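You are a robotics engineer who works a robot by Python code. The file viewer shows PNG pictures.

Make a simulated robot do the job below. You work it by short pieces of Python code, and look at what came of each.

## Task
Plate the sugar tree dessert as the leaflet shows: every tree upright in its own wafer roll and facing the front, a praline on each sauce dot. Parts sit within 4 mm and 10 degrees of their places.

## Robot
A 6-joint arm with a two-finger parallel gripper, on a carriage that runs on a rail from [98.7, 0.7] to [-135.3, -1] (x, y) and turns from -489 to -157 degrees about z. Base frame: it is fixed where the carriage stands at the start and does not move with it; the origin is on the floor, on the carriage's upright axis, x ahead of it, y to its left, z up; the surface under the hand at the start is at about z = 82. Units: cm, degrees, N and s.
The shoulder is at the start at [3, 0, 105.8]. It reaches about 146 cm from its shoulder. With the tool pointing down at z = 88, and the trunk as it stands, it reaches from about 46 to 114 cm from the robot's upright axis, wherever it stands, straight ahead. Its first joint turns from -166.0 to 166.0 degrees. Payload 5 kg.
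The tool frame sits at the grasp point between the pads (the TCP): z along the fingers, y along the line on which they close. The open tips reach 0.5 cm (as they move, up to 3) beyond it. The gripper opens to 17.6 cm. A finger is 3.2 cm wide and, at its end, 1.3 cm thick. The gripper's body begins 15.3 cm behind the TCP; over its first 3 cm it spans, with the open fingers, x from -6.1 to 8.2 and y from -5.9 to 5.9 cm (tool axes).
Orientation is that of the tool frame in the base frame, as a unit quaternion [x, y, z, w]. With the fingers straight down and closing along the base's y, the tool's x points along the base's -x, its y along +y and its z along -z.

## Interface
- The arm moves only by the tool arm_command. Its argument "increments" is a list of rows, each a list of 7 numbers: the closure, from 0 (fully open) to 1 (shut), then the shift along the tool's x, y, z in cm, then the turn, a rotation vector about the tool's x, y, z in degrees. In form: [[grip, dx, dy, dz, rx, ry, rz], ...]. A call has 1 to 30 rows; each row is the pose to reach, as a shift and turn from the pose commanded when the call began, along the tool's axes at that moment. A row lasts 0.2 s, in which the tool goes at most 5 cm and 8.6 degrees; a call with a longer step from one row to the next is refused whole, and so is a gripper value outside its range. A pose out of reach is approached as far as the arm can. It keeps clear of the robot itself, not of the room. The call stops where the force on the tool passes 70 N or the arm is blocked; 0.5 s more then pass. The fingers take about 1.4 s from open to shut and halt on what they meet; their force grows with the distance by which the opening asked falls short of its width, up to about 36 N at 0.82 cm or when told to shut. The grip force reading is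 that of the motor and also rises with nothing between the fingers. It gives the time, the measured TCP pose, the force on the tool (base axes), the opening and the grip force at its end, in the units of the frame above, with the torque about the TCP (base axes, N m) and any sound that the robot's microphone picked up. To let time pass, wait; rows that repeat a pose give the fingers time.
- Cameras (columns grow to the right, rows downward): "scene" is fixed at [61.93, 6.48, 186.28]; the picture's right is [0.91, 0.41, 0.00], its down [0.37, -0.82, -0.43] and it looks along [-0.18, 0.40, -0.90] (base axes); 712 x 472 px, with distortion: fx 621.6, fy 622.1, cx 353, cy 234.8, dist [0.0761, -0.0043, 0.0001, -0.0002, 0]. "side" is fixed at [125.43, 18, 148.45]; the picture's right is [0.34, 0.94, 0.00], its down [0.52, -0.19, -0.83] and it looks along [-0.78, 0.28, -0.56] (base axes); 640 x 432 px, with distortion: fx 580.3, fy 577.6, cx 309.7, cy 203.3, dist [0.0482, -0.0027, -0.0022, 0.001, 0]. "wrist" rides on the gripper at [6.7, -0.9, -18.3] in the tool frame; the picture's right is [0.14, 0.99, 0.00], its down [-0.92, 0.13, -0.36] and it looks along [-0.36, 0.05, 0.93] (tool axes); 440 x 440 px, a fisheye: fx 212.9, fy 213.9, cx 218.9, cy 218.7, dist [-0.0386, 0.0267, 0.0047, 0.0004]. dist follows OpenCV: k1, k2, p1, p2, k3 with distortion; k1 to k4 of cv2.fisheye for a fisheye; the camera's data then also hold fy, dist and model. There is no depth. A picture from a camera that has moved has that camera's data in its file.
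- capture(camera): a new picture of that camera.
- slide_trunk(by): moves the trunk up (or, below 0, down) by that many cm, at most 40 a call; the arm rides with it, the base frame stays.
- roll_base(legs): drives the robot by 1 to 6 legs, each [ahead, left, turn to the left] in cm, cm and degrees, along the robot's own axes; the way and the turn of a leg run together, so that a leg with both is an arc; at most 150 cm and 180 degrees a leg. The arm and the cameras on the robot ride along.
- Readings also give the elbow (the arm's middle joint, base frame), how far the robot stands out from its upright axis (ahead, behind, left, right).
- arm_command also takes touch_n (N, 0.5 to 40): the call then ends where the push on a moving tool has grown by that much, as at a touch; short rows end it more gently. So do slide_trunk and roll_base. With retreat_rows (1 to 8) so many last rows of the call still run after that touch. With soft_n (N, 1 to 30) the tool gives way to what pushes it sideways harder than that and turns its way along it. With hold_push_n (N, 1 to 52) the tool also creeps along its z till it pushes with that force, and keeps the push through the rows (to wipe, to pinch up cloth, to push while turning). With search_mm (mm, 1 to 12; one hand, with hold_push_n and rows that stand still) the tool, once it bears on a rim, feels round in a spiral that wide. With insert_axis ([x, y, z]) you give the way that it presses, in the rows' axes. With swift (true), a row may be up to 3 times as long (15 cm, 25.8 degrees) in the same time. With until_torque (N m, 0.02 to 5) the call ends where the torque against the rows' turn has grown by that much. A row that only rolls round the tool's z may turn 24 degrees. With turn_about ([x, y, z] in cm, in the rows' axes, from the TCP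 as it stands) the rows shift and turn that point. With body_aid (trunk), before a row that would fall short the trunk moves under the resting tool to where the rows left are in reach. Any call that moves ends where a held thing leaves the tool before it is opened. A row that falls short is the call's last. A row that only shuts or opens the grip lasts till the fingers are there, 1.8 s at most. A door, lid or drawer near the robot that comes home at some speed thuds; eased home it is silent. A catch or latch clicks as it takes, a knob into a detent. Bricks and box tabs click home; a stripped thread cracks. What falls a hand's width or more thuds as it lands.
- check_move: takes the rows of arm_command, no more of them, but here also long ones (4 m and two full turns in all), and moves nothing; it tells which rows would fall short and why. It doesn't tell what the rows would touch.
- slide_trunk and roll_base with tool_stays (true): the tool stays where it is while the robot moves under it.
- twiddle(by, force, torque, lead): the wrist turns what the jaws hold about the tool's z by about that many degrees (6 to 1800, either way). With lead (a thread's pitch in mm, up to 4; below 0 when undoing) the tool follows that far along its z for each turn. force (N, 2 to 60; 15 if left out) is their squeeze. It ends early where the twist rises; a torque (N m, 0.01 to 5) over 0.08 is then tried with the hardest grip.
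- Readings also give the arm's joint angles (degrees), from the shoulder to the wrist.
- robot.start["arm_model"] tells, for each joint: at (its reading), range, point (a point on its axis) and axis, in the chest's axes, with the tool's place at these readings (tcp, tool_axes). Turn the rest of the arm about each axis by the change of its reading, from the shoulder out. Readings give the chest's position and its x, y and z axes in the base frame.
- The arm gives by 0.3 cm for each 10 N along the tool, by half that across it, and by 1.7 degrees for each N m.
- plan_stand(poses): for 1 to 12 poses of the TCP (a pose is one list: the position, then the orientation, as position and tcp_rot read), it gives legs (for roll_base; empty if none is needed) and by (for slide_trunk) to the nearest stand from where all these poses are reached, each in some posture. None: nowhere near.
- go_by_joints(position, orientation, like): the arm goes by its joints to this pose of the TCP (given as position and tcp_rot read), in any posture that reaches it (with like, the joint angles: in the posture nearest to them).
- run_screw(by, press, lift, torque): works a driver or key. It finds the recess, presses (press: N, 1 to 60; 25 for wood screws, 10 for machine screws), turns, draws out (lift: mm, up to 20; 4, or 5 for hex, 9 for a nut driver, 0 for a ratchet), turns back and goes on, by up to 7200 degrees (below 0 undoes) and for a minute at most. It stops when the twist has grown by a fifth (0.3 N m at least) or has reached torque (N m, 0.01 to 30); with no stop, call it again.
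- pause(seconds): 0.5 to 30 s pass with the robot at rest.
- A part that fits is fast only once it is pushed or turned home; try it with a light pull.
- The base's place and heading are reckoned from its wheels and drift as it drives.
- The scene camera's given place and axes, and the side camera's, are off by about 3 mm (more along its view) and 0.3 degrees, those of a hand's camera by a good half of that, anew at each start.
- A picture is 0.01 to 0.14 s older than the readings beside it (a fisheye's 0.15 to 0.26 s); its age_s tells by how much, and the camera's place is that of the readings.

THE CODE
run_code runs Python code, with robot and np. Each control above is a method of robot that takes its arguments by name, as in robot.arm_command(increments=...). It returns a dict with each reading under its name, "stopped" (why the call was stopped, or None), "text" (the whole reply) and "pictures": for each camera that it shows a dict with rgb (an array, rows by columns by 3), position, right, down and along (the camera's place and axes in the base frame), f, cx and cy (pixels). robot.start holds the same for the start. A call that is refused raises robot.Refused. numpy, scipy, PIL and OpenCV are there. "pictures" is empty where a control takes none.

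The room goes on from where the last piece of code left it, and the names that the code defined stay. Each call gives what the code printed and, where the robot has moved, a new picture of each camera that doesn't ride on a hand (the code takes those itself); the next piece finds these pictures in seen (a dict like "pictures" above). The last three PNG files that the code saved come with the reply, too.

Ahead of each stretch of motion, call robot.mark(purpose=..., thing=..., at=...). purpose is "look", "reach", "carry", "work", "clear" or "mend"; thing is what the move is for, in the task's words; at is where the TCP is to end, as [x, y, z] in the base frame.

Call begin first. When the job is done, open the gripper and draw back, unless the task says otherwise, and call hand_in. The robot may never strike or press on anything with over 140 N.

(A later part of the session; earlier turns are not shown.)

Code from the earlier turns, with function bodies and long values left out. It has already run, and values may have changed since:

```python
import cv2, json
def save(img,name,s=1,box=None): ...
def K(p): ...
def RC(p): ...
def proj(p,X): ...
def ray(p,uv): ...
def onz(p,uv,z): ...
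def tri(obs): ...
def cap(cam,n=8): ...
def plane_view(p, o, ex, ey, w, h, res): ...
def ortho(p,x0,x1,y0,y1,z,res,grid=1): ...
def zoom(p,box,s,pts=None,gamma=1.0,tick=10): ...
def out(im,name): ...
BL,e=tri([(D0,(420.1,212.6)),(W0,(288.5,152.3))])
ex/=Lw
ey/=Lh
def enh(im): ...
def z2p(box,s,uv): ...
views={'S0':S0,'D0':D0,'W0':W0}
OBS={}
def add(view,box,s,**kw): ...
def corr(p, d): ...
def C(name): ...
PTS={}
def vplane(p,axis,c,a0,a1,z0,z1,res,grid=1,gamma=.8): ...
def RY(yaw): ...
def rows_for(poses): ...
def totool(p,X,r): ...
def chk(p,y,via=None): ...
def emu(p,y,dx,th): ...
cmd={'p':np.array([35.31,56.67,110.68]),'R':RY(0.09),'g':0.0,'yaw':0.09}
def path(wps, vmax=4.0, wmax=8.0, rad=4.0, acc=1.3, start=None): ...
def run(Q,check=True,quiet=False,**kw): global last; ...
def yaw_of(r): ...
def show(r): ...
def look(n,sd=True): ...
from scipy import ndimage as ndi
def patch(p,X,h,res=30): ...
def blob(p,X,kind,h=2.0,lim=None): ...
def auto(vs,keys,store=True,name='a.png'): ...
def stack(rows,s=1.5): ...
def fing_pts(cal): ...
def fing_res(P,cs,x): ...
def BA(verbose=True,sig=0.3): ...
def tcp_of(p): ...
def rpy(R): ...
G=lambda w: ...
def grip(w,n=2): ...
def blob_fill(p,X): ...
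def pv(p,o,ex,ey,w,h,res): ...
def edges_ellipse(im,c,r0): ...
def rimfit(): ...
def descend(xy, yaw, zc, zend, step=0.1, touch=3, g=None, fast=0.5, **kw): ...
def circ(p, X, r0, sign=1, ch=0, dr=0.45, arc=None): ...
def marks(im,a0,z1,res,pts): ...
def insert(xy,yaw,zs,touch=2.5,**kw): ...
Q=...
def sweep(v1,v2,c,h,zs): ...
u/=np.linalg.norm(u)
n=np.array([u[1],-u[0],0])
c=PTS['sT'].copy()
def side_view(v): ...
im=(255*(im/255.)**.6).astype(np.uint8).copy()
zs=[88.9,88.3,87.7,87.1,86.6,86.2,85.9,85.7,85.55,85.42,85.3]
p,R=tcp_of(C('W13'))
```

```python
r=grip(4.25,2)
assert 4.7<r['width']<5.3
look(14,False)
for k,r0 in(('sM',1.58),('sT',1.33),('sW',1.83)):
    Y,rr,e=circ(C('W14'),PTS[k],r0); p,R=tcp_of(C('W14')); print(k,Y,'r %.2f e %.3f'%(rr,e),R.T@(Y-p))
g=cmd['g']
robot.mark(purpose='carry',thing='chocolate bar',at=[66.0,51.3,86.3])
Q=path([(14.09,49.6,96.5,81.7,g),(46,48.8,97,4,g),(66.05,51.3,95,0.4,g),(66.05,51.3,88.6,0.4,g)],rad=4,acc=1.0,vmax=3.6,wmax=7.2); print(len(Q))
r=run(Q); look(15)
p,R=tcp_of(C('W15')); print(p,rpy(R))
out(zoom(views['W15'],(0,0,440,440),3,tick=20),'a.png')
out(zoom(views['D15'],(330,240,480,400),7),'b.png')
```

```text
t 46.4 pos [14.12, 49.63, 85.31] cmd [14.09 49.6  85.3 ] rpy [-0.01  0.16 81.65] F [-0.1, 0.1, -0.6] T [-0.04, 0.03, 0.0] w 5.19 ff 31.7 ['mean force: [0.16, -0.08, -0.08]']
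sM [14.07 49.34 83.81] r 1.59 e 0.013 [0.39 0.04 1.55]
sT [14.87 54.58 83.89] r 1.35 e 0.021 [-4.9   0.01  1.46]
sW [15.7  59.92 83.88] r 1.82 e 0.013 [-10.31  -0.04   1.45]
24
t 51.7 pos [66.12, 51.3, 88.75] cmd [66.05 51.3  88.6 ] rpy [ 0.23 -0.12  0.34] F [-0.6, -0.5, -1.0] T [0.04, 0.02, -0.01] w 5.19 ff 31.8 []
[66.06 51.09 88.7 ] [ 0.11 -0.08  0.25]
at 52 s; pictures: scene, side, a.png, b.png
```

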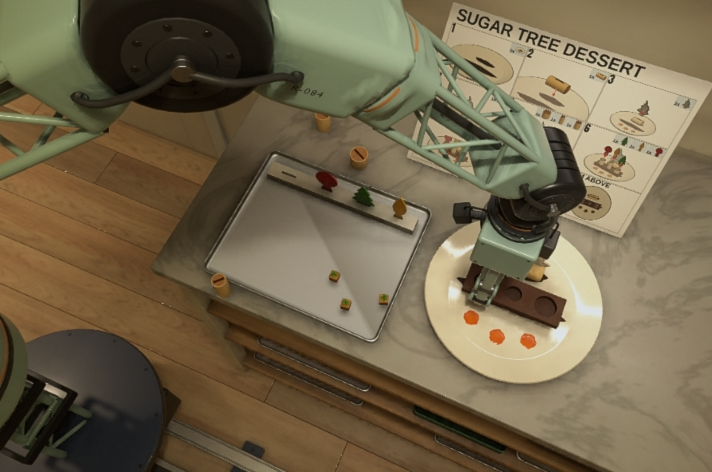

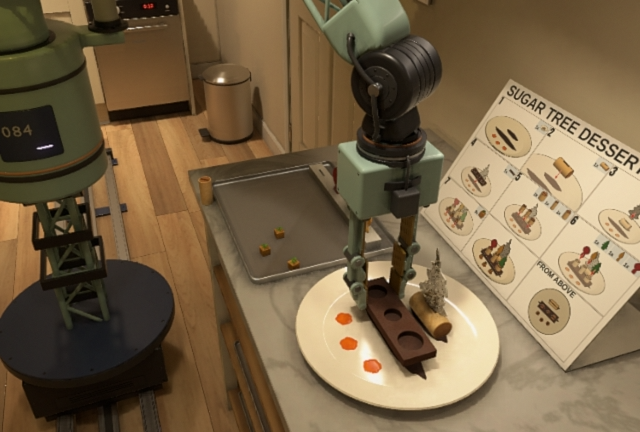

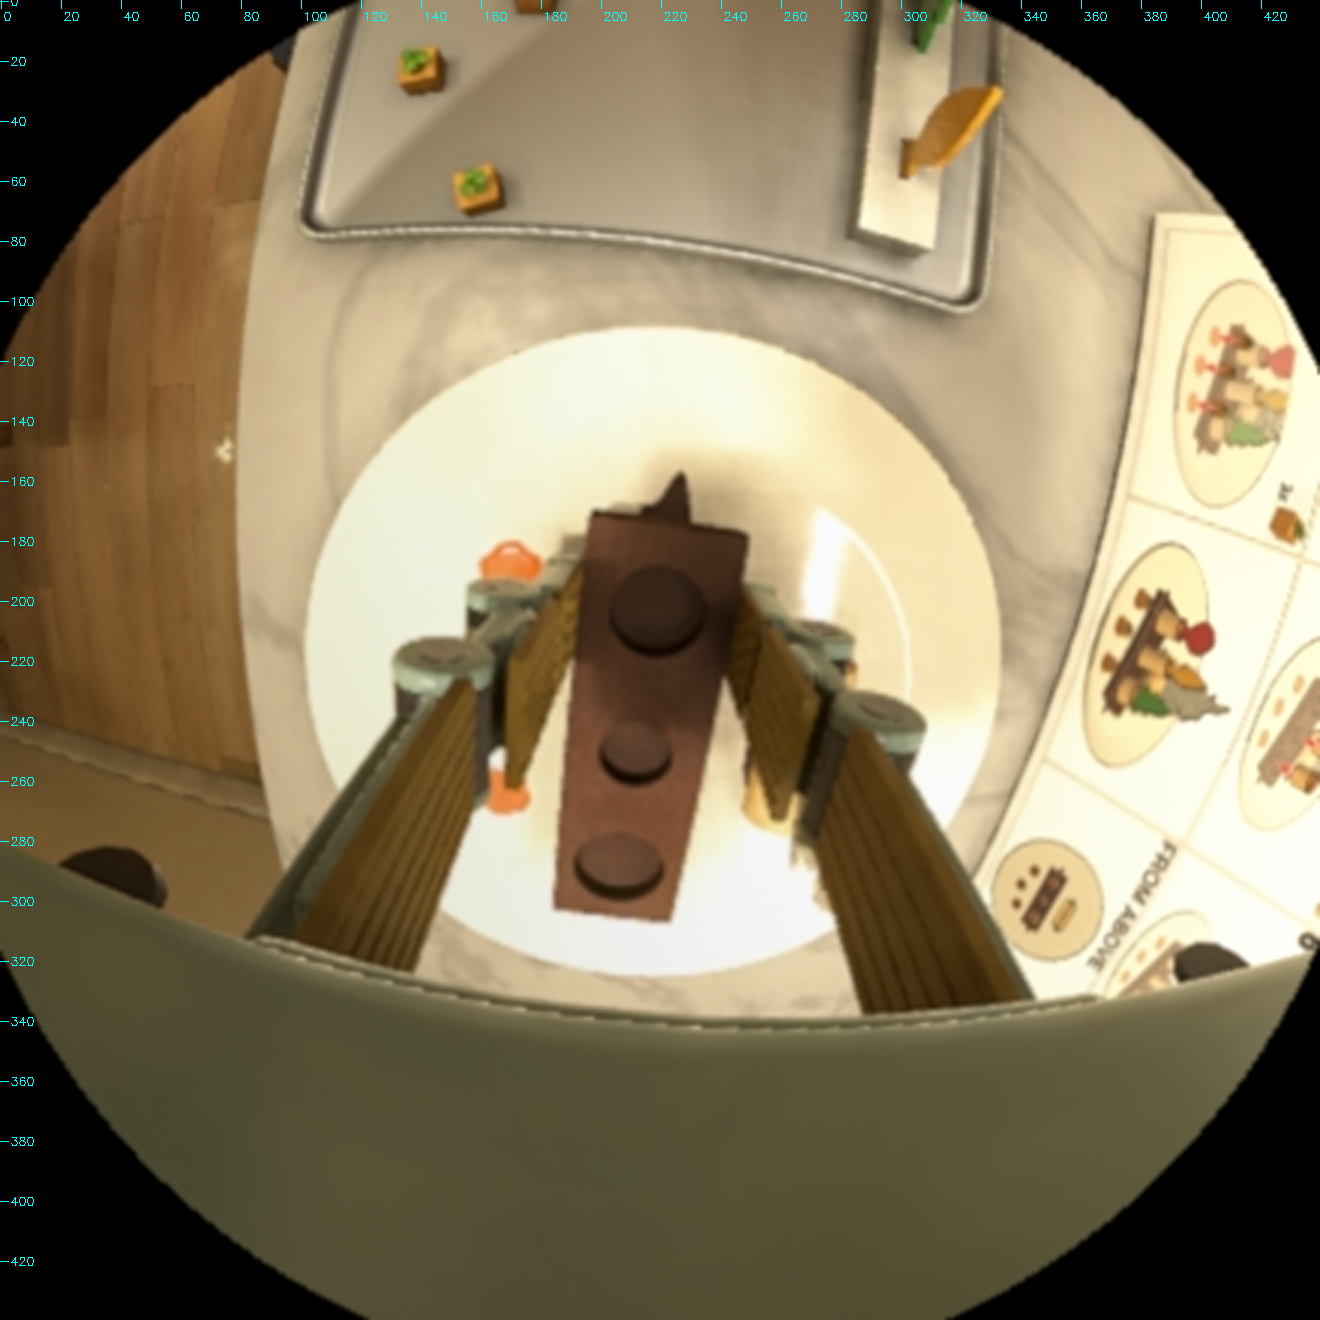

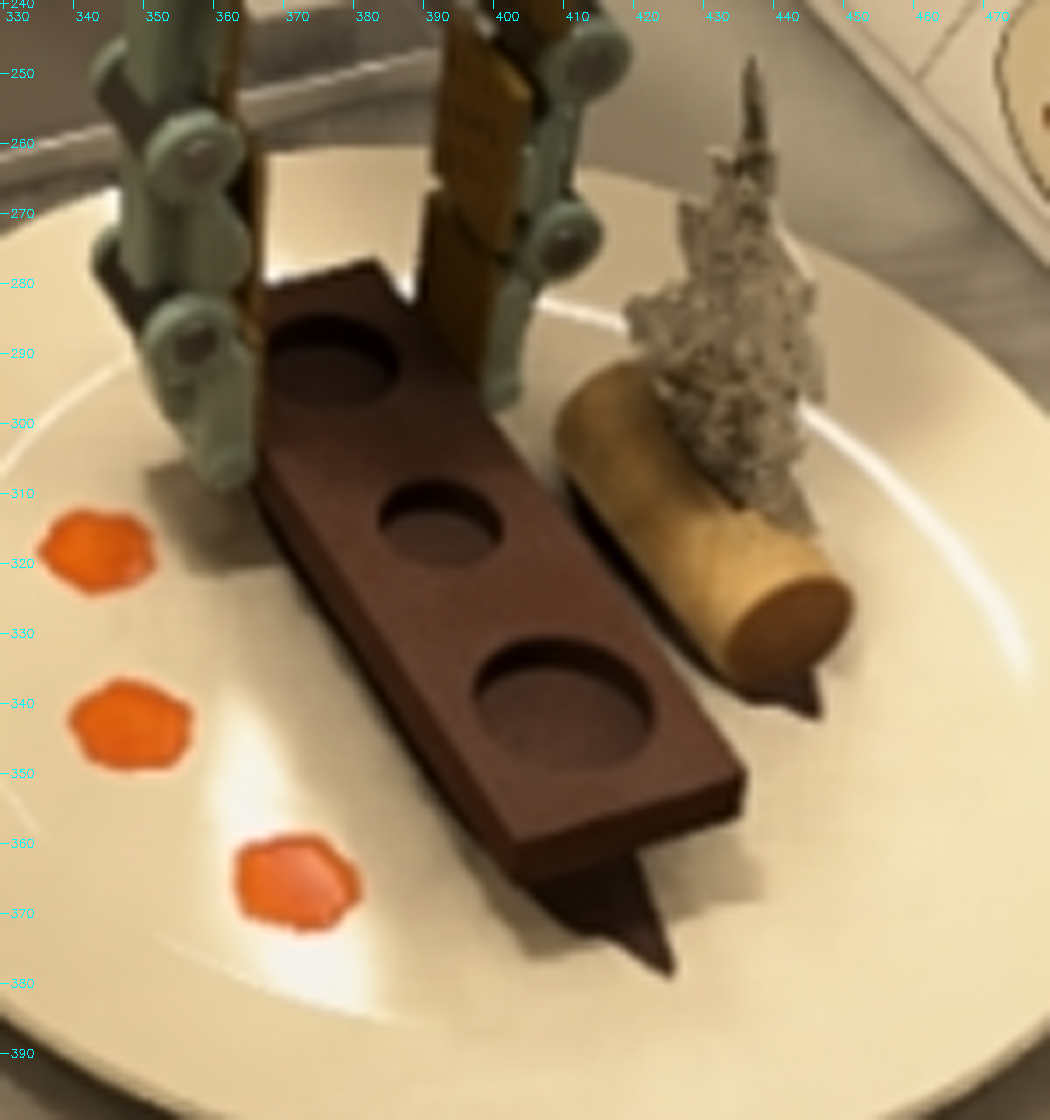

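```python
def tri_circ(vs,X,r0,**kw):
    X=np.array(X,float)
    for it in range(3):
        obs=[];rs=[]
        for v in vs:
            Y,rr,e=circ(C(v),X,r0,**kw); obs.append((C(v),proj(C(v),Y)[0])); rs.append((round(rr,2),round(e,3)))
        X,e=tri(obs)
    return X,e,rs
for k,x,r0 in(('sT',71,1.33),('sW',76.4,1.83)):
    print(k,tri_circ(['S15','D15'],[x,51.3,87.2],r0))
p,R=tcp_of(C('W15'))
for k,x,r0 in(('sM',65.7,1.58),('sT',71,1.33),('sW',76.4,1.83)):
    Y,rr,e=circ(C('W15'),[x,51.15,p[2]-1.5],r0); print(k,Y,rr,e,R.T@(Y-p))
print(onz(C('W15'),z2p((0,0),3,(682,471)),83.54),PTS['Ll'])
out(ortho(C('S15'),58,84,42,62,87.2,45,1),'a.png')
out(enh(plane_view(C('W15'),BL+ex*0.5-ey*10.5,ex,ey,41,11,40)),'b.png')
```

```text
sT (array([70.91, 51.2 , 87.02]), [array([ 0., -0.]), array([-0.,  0.])], [(np.float64(1.34), np.float64(0.016)), (np.float64(1.32), np.float64(0.018))])
sW (array([76.3 , 51.19, 87.04]), [array([ 0., -0.]), array([-0.,  0.])], [(np.float64(1.84), np.float64(0.017)), (np.float64(1.82), np.float64(0.009))])
sM [65.66 51.13 87.2 ] 1.5737392240872958 0.013102765480518253 [0.4  0.04 1.5 ]
sT [70.99 51.11 87.2 ] 1.3442233146498572 0.018599523592258915 [-4.93 -0.01  1.51]
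sW [76.42 51.1  87.2 ] 1.8324487354264254 0.009910238840559193 [-10.36  -0.04   1.51]
[[61.32 51.44 83.54]] [61.19 51.47 83.55]
at 52 s; pictures: a.png, b.png
```

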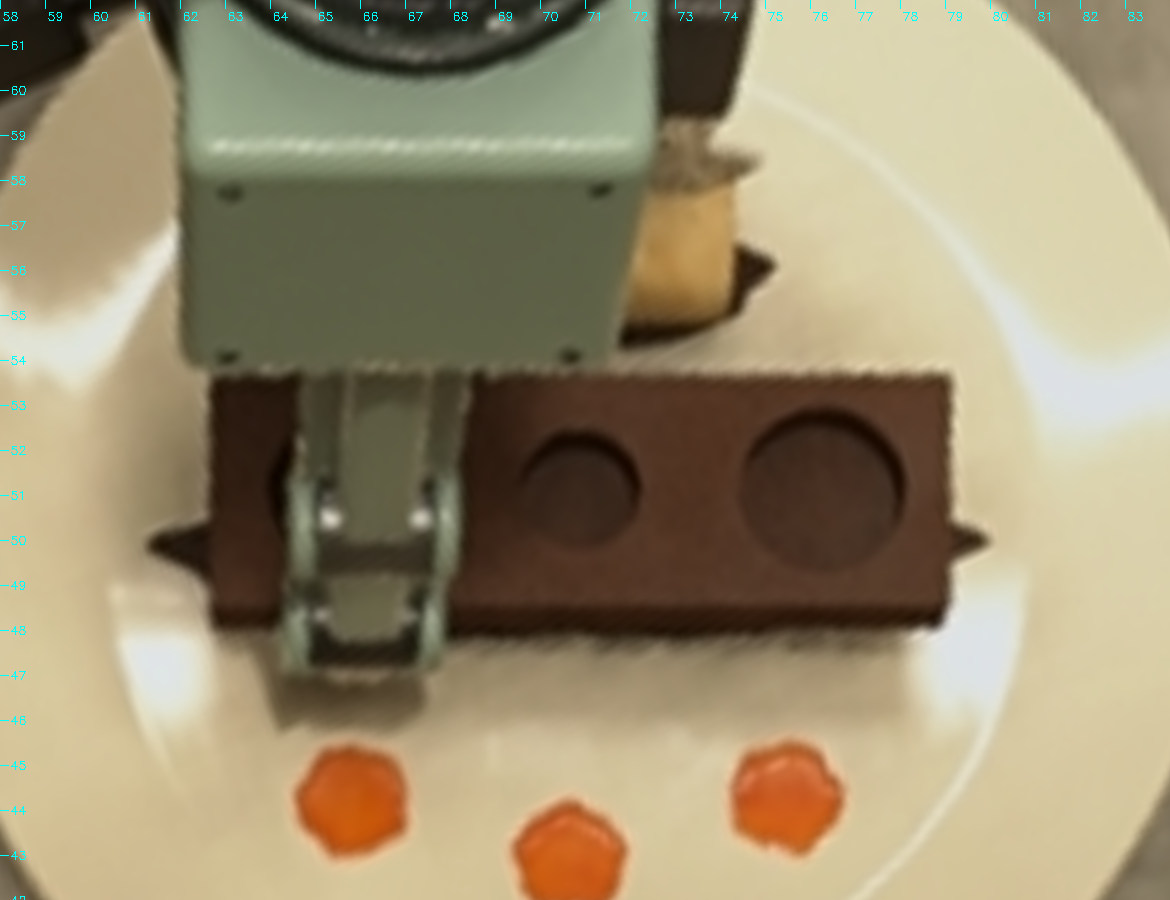

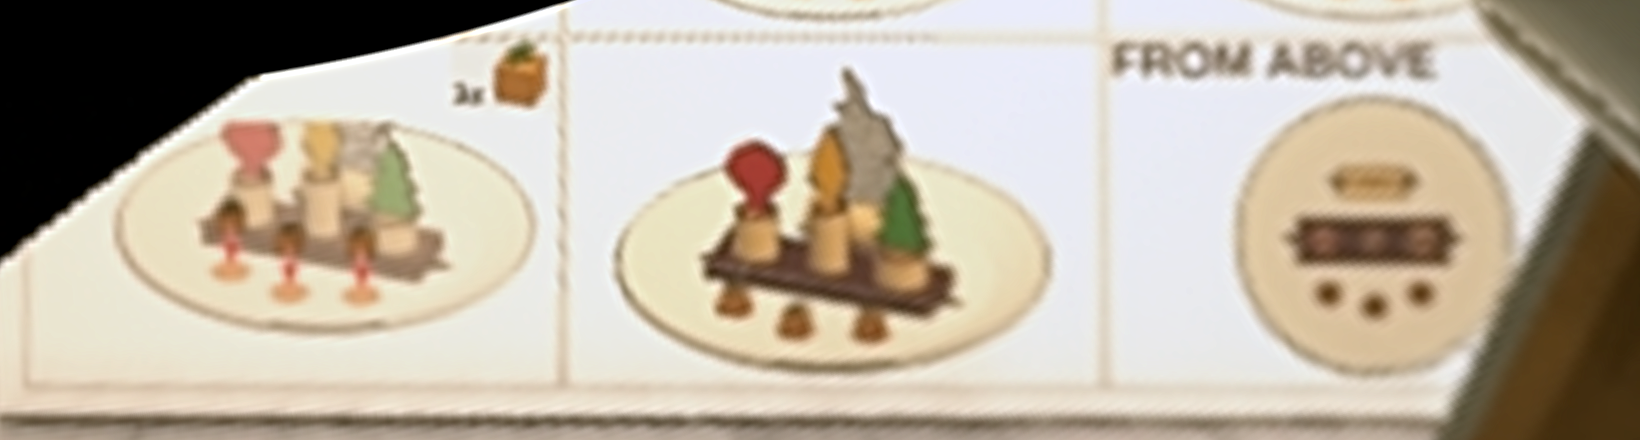

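```python
zs=[88.1,87.6,87.2,86.9,86.7]+list(np.arange(86.6,85.75,-.1))
r=insert((66.06,51.41),0.95,zs,touch=3); look(16)
for k,x,r0 in(('sT',71,1.33),('sW',76.4,1.83)):
    print(k,tri_circ(['S16','D16'],[x,51.3,84.8],r0))
out(zoom(views['D16'],(330,240,480,400),7),'b.png')
```

```text
STOPPED stopped in row 10: the force on the tool changed by as much as was asked; the commanded pose now lies on the row's line, as far along as the tool got
t 54.2 pos [66.15, 51.42, 86.47] cmd [66.15 51.42 86.47] rpy [ 0.23 -0.    0.92] F [0.4, -0.2, -0.2] T [0.0, 0.02, 0.01] w 5.19 ff 31.8 []
sT (array([71.  , 51.47, 84.89]), [array([ 0., -0.]), array([-0.,  0.])], [(np.float64(1.34), np.float64(0.015)), (np.float64(1.32), np.float64(0.016))])
sW (array([76.37, 51.51, 84.87]), [array([-0.,  0.]), array([ 0., -0.])], [(np.float64(1.84), np.float64(0.019)), (np.float64(1.83), np.float64(0.013))])
at 54 s; pictures: scene, side, b.png
```

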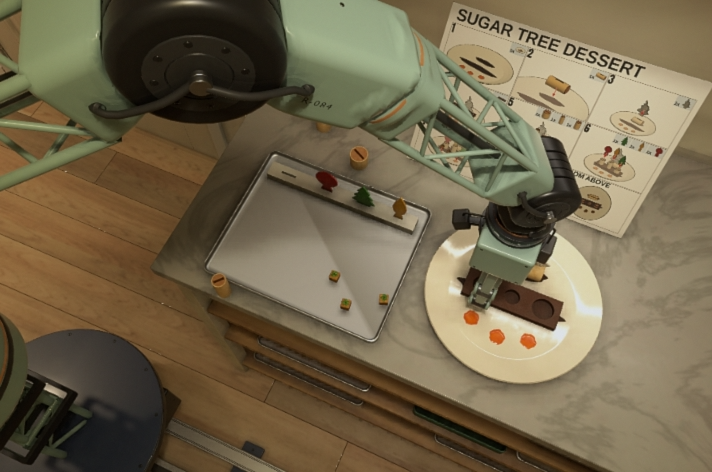

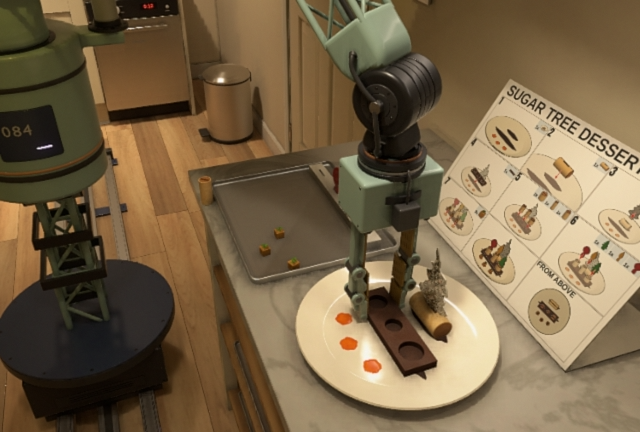

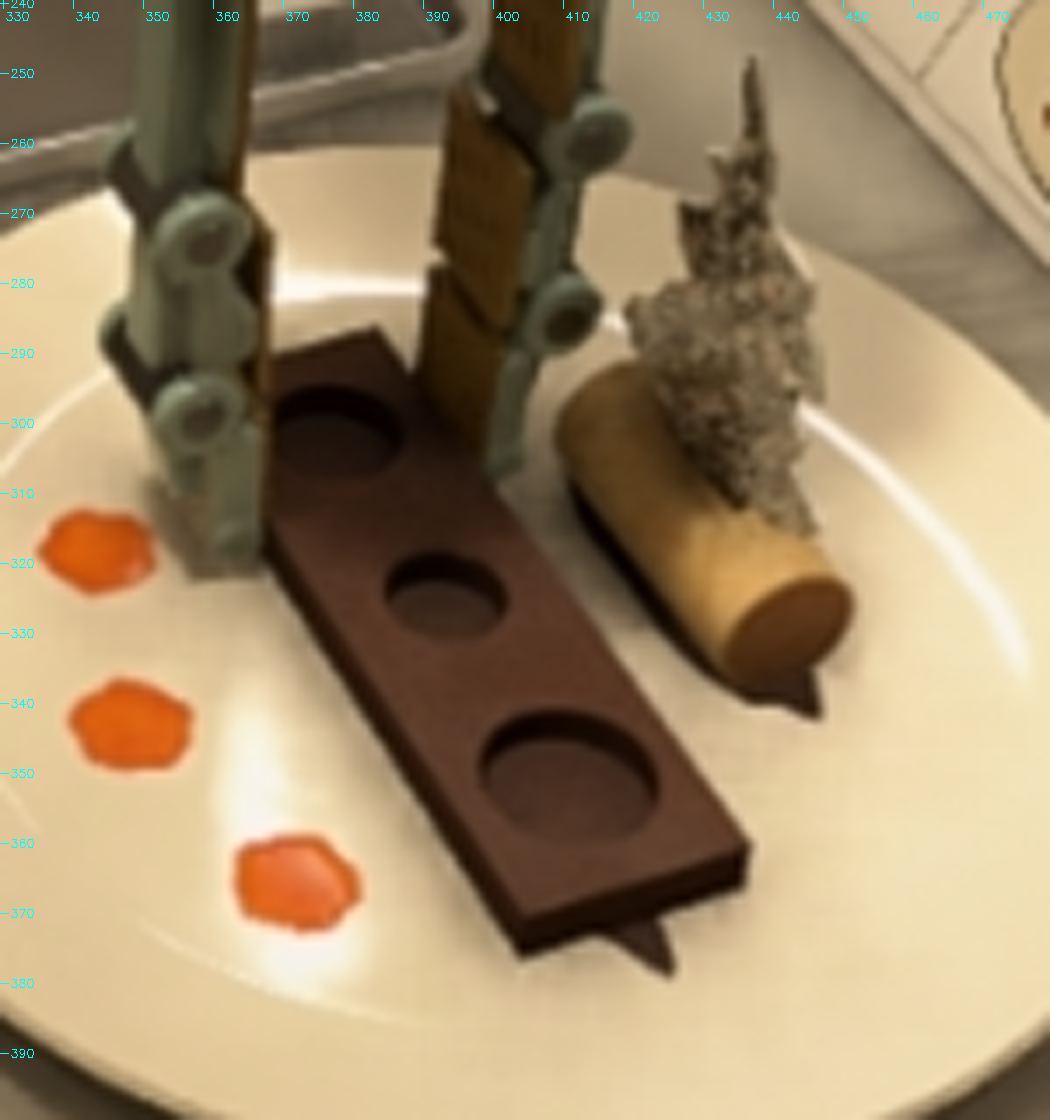

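```python
g=cmd['g']; z=cmd['p'][2]
r=run(np.array([[66.03,51.33,z+.02,0.95,g],[66.0,51.27,z,0.95,g]])); look(17)
for k,x,r0 in(('sT',71,1.33),('sW',76.4,1.83)):
    print(k,tri_circ(['S17','D17'],[x,51.3,84.8],r0))
for v in('S12','W1','W0'):
    print(v,circ(C(v),PTS['rW'],1.7,sign=-1,dr=.25),circ(C(v),PTS['rM'],1.45,sign=-1,dr=.25),circ(C(v),PTS['rT'],1.2,sign=-1,dr=.25))
print(circ(C('W12'),PTS['rT'],1.2,sign=-1,dr=.25),circ(C('W7'),PTS['rM'],1.45,sign=-1,dr=.25))
```

```text
t 54.8 pos [65.88, 51.33, 86.41] cmd [66.   51.27 86.47] rpy [ 0.23 -0.    0.92] F [-0.5, 0.4, -0.1] T [-0.04, 0.01, -0.04] w 5.19 ff 31.4 []
sT (array([70.92, 51.36, 84.87]), [array([ 0., -0.]), array([-0.,  0.])], [(np.float64(1.34), np.float64(0.017)), (np.float64(1.32), np.float64(0.015))])
sW (array([76.32, 51.4 , 84.88]), [array([ 0., -0.]), array([-0.,  0.])], [(np.float64(1.84), np.float64(0.018)), (np.float64(1.82), np.float64(0.004))])
S12 (array([35.45, 66.76, 85.77]), np.float64(1.8174234334849975), np.float64(0.017572858918654566)) (array([25.48, 71.73, 86.76]), np.float64(1.5754761406785562), np.float64(0.021269233053603065)) (array([24.69, 32.69, 87.94]), np.float64(1.2964648753060328), np.float64(0.014569545816370821))
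W1 (array([35.49, 66.75, 85.77]), np.float64(1.8423515562559774), np.float64(0.027619493357195823)) (array([25.53, 71.67, 86.76]), np.float64(1.6192373725071498), np.float64(0.029257575397354962)) (array([24.73, 32.6 , 87.94]), np.float64(1.3292315637195433), np.float64(0.01770171142665311))
W0 (array([35.47, 66.77, 85.77]), np.float64(1.8491554253173066), np.float64(0.029645934709740196)) (array([25.56, 71.7 , 86.76]), np.float64(1.6274451790452729), np.float64(0.023491578906210675)) (array([24.75, 32.65, 87.94]), np.float64(1.3499071693826643), np.float64(0.01944963997906779))
(array([24.7 , 32.7 , 87.94]), np.float64(1.288191691204262), np.float64(0.010936707887551078)) (array([25.49, 71.61, 86.76]), np.float64(1.572644286297731), np.float64(0.01306466775645343))
at 55 s; pictures: scene, side
```

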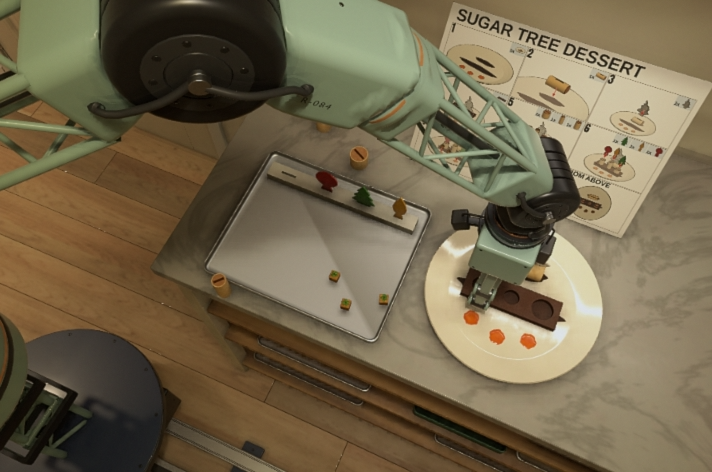

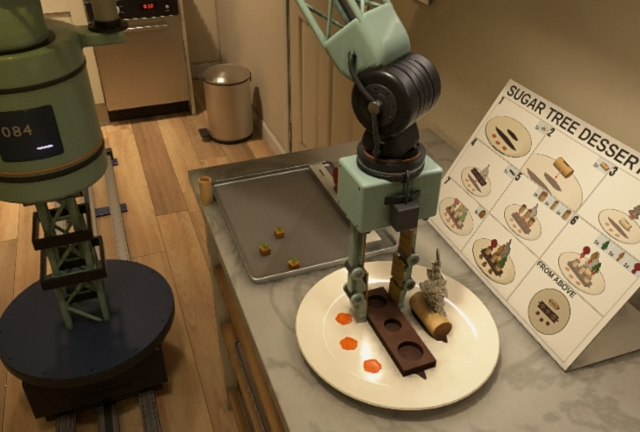

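```python
robot.mark(purpose='clear',thing='chocolate bar',at=[65.5,51.2,94])
r=grip(5.85,1)
robot.mark(purpose='reach',thing='wide wafer roll',at=[35.46,66.76,86.7])
Q=path([(65.9,51.2,93,0.9,G(5.85)),(58,52,98.5,-5,G(5.5)),(35.46,66.72,98,-27.6,G(4.7)),(35.46,66.72,90,-27.6,G(4.7))],rad=4); print(len(Q)); print(Q)
r=run(Q); look(18)
p,R=tcp_of(C('W18')); print(p,rpy(R))
rows=auto(['W18'],['rW'])
print(circ(C('W18'),PTS['rW'],1.7,sign=-1,dr=.25))
for k,x,r0 in(('sM',65.55,1.58),('sT',71,1.33),('sW',76.4,1.83)):
    print(k,tri_circ(['S18','D18'],[x,51.3,84.8],r0))
out(zoom(views['W18'],(0,0,440,440),3,tick=20),'a.png')
out(zoom(views['D18'],(330,240,480,400),7,gamma=.7),'b.png')
```

```text
t 55.4 pos [65.9, 51.33, 86.4] cmd [66.   51.27 86.47] rpy [ 0.11 -0.12  0.69] F [0.3, 0.0, -0.2] T [0.02, 0.01, -0.02] w 5.8 ff 0.1 ['mean force: [0.19, -0.24, 0.25]']
15
[[ 65.98  51.26  87.64   0.94   0.67]
 [ 65.94  51.23  89.98   0.92   0.67]
 [ 64.78  51.32  93.23   0.06   0.67]
 [ 61.81  51.61  95.85  -2.16   0.68]
 [ 58.39  52.31  97.76  -4.87   0.69]
 [ 54.88  54.04  98.43  -8.13   0.69]
 [ 51.54  56.22  98.36 -11.48   0.7 ]
 [ 48.19  58.41  98.28 -14.84   0.71]
 [ 44.85  60.59  98.21 -18.19   0.71]
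 [ 41.5   62.78  98.13 -21.54   0.72]
 [ 38.16  64.96  98.01 -24.9    0.73]
 [ 35.69  66.57  95.81 -27.37   0.73]
 [ 35.46  66.72  92.92 -27.6    0.73]
 [ 35.46  66.72  90.97 -27.6    0.73]
 [ 35.46  66.72  90.   -27.6    0.73]]
t 58.8 pos [35.33, 66.78, 90.01] cmd [35.46 66.72 90.  ] rpy [  0.     0.   -27.43] F [0.5, -0.7, 0.0] T [0.02, -0.04, -0.01] w 4.72 ff 0.1 []
[35.39 66.55 89.93] [ -0.09   0.09 -27.53]
W18 rW [35.34 66.64 85.77] ang -27.6 [2.75 0.41]
(array([35.37, 66.62, 85.77]), np.float64(1.803901595147027), np.float64(0.01339802795885392))
sM (array([65.53, 51.28, 84.86]), [array([-0.,  0.]), array([ 0., -0.])], [(np.float64(1.59), np.float64(0.018)), (np.float64(1.56), np.float64(0.011))])
sT (array([70.92, 51.31, 84.87]), [array([-0.,  0.]), array([ 0., -0.])], [(np.float64(1.34), np.float64(0.014)), (np.float64(1.31), np.float64(0.011))])
sW (array([76.32, 51.35, 84.88]), [array([-0.,  0.]), array([ 0., -0.])], [(np.float64(1.84), np.float64(0.015)), (np.float64(1.83), np.float64(0.013))])
at 59 s; pictures: scene, side, a.png, b.png
```

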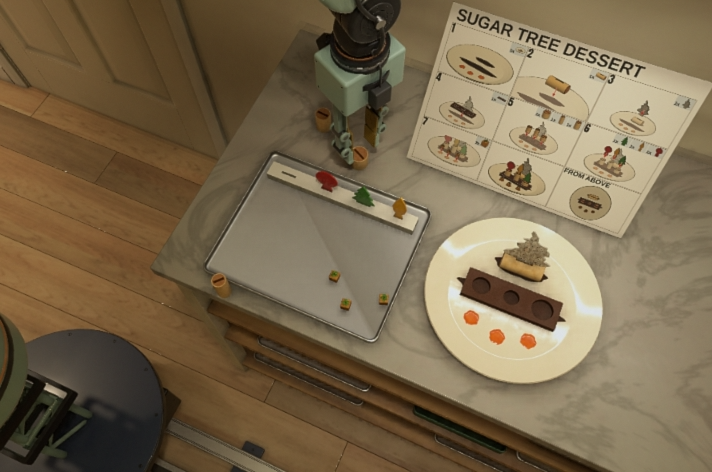

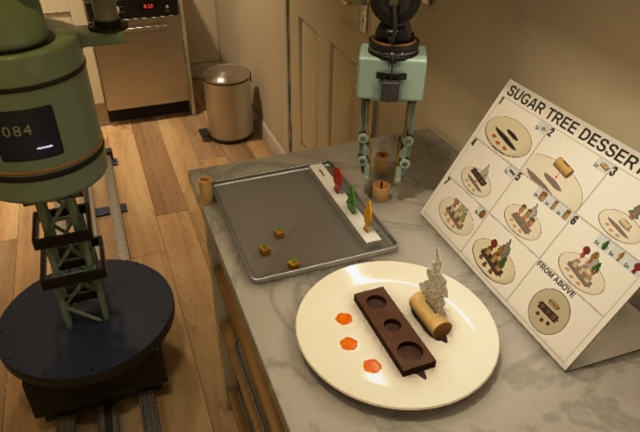

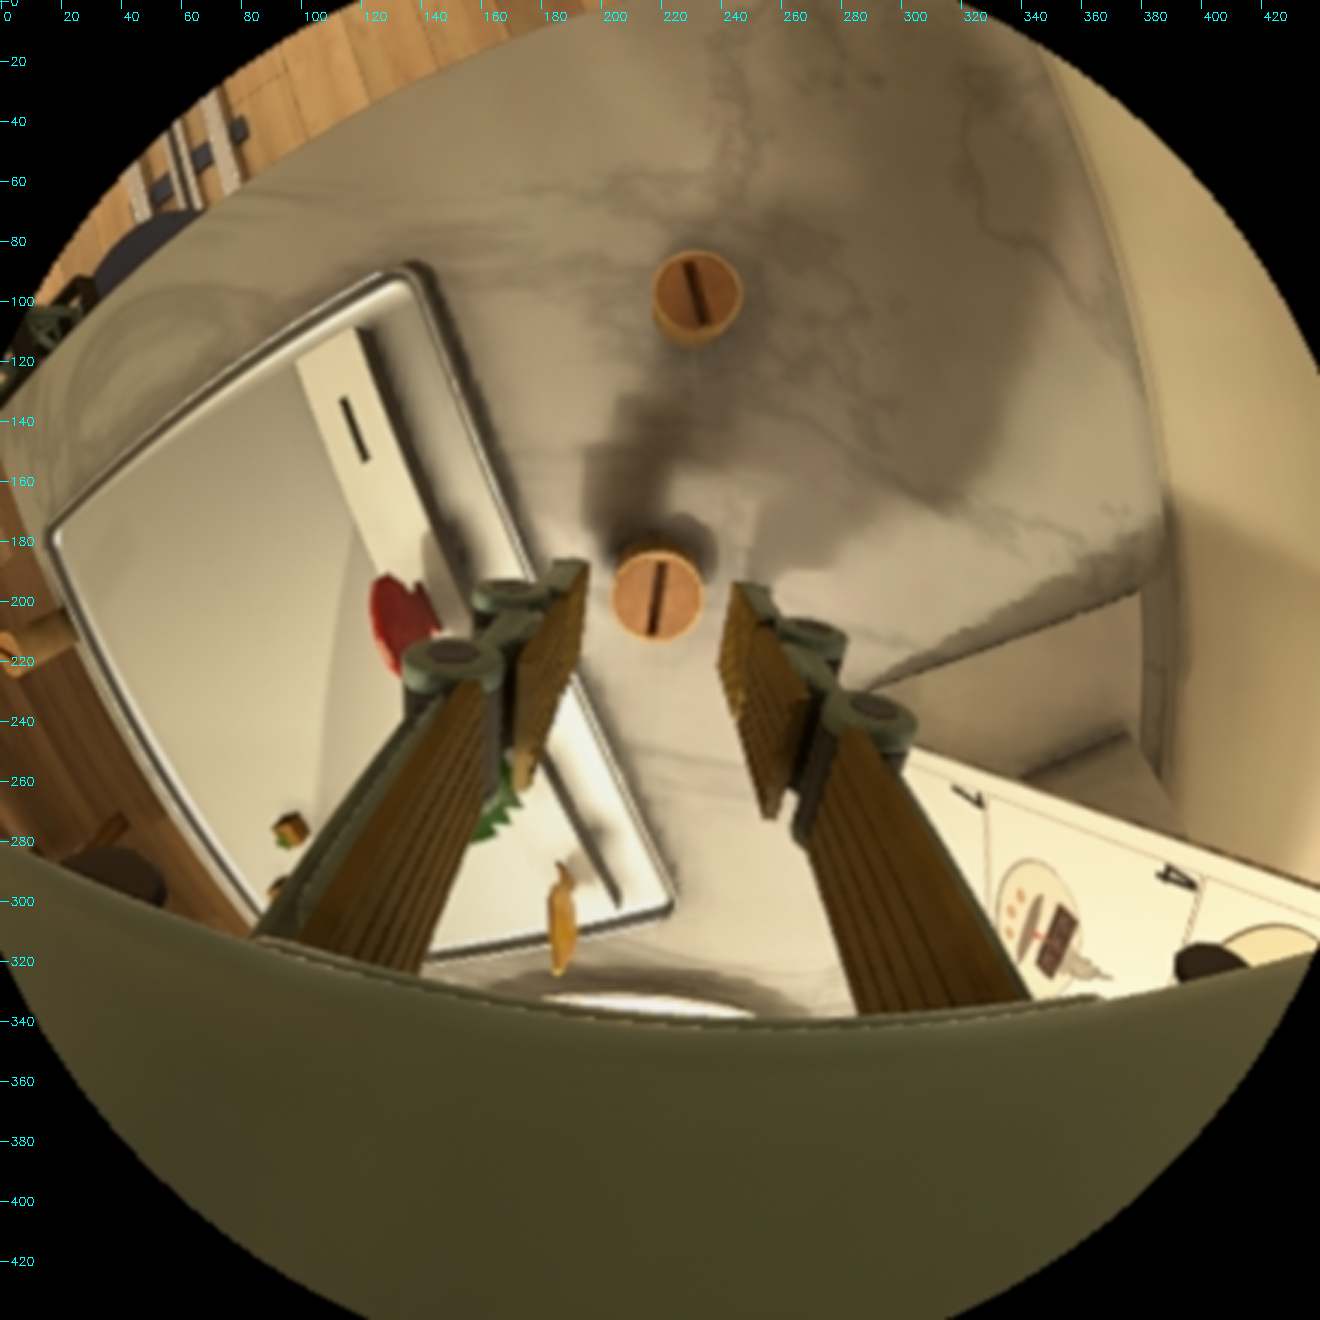

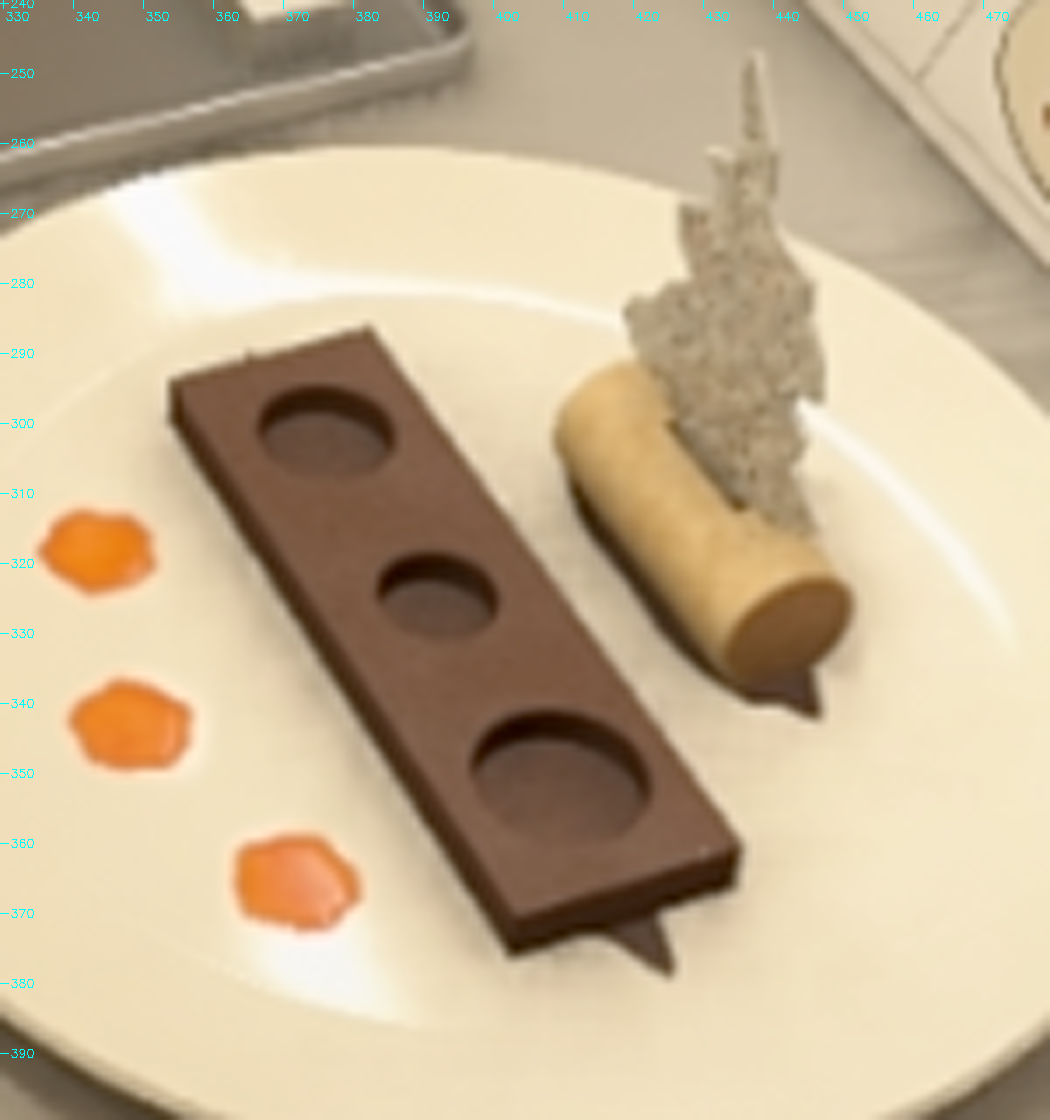

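```python
SOCK={'M':np.array([65.53,51.28,84.87]),'T':np.array([70.92,51.31,84.87]),'W':np.array([76.32,51.35,84.87])}
auto(['W18'],['rM'])
r=run(path([(35.45,66.78,86.65,-27.6,G(4.4))],vmax=1.5))
r=grip(3.05,2)
look(19)
p,R=tcp_of(C('W19')); print(p,rpy(R))
Y,ang,sz,vis=blob(C('W19'),PTS['rW'],'slot',lim=1.6); print(Y,ang,sz,R.T@(Y-p))
out(zoom(views['W19'],(160,150,280,260),9),'a.png')
out(zoom(views['D19'],(350,150,420,215),12),'b.png')
```

```text
W18 rM [25.57 71.5  86.76] ang -6.3 [2.23 0.43]
t 59.8 pos [35.46, 66.91, 86.65] cmd [35.45 66.78 86.65] rpy [ -0.25   0.06 -27.66] F [-0.1, 0.1, -0.7] T [0.02, 0.0, 0.01] w 4.39 ff 0.1 []
t 60.5 pos [35.46, 66.9, 86.67] cmd [35.45 66.78 86.65] rpy [ -0.14   0.08 -27.66] F [-0.6, -0.9, -0.3] T [0.01, -0.02, -0.02] w 3.48 ff 13.9 ['mean force: [0.13, -0.09, 0.15]']
[35.28 66.8  86.51] [ -0.29   0.05 -27.53]
[35.27 66.81 85.77] -27.897578355239858 [2.71 0.41] [0.02 0.01 0.74]
at 61 s; pictures: scene, side, a.png, b.png
```

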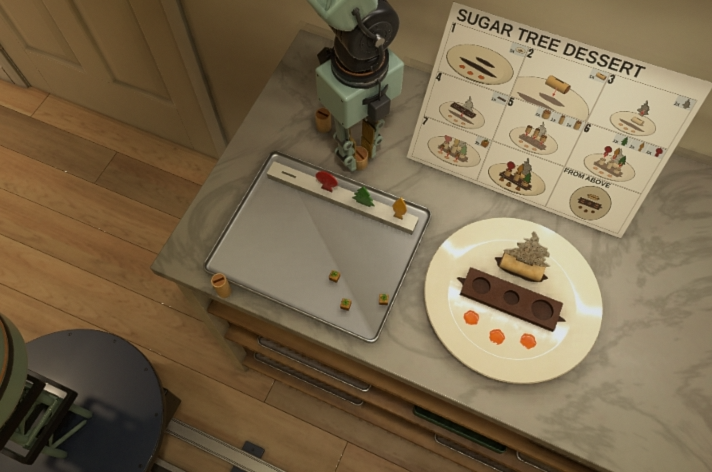

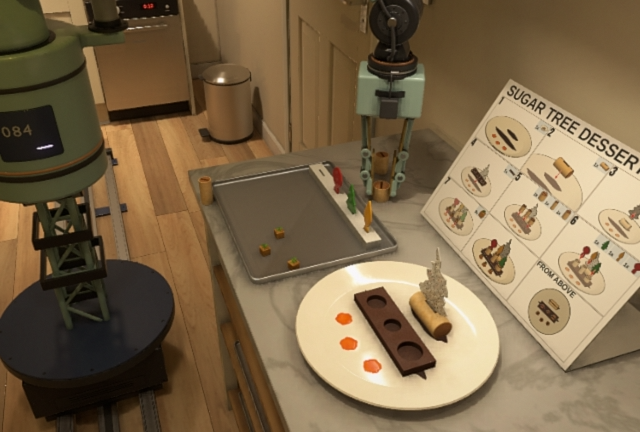

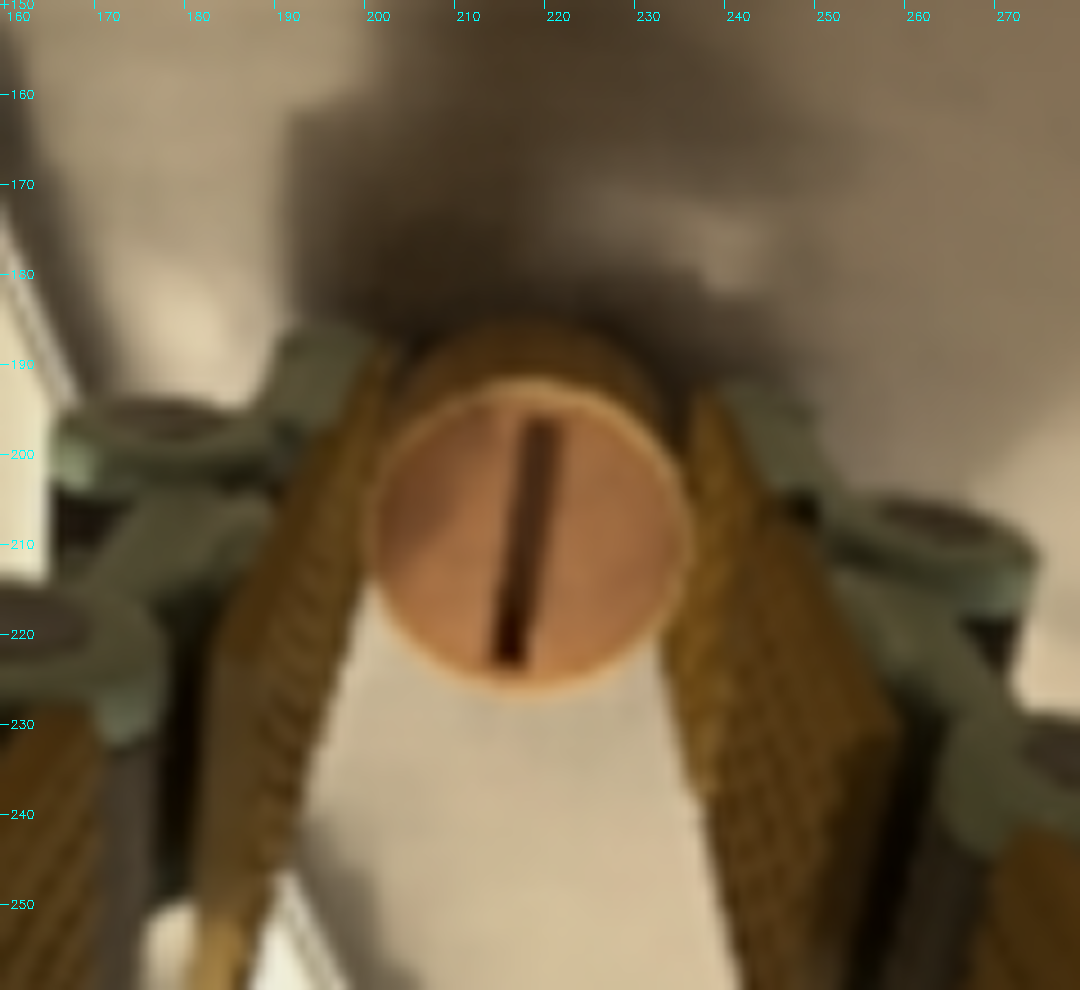

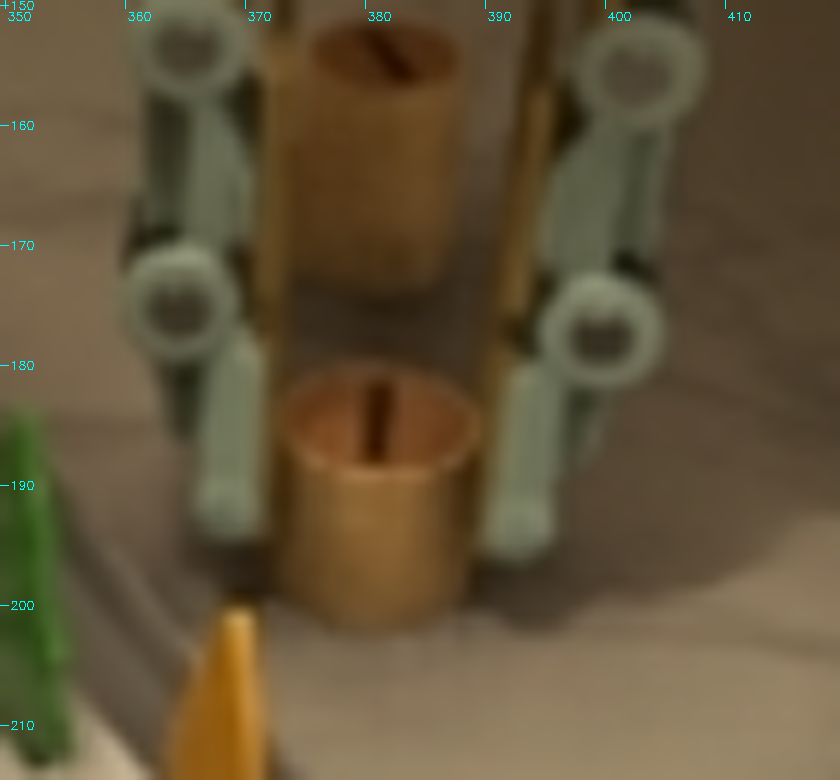

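```python
g=cmd['g']
robot.mark(purpose='carry',thing='wide wafer roll',at=[76.32,51.35,88.3])
Q=path([(35.45,66.78,98.5,-27.6,g),(58,50.5,99,-2,g),(76.35,51.35,95,0.7,g),(76.35,51.35,90.0,0.7,g)],rad=4,acc=1.1); print(len(Q))
r=run(Q); look(20)
p,R=tcp_of(C('W20')); print(p,rpy(R))
out(zoom(views['W20'],(130,90,310,270),7),'a.png')
out(np.hstack([zoom(views['D20'],(370,295,445,385),10),zoom(views['S20'],(515,260,590,350),10)]),'b.png')
```

```text
19
t 64.7 pos [76.33, 51.46, 89.83] cmd [76.35 51.35 90.  ] rpy [-0.   -0.11  0.46] F [0.1, -0.7, 0.4] T [-0.05, -0.02, -0.01] w 3.48 ff 13.4 []
[76.5  51.35 89.89] [-0.12 -0.13  0.49]
at 65 s; pictures: scene, side, a.png, b.png
```

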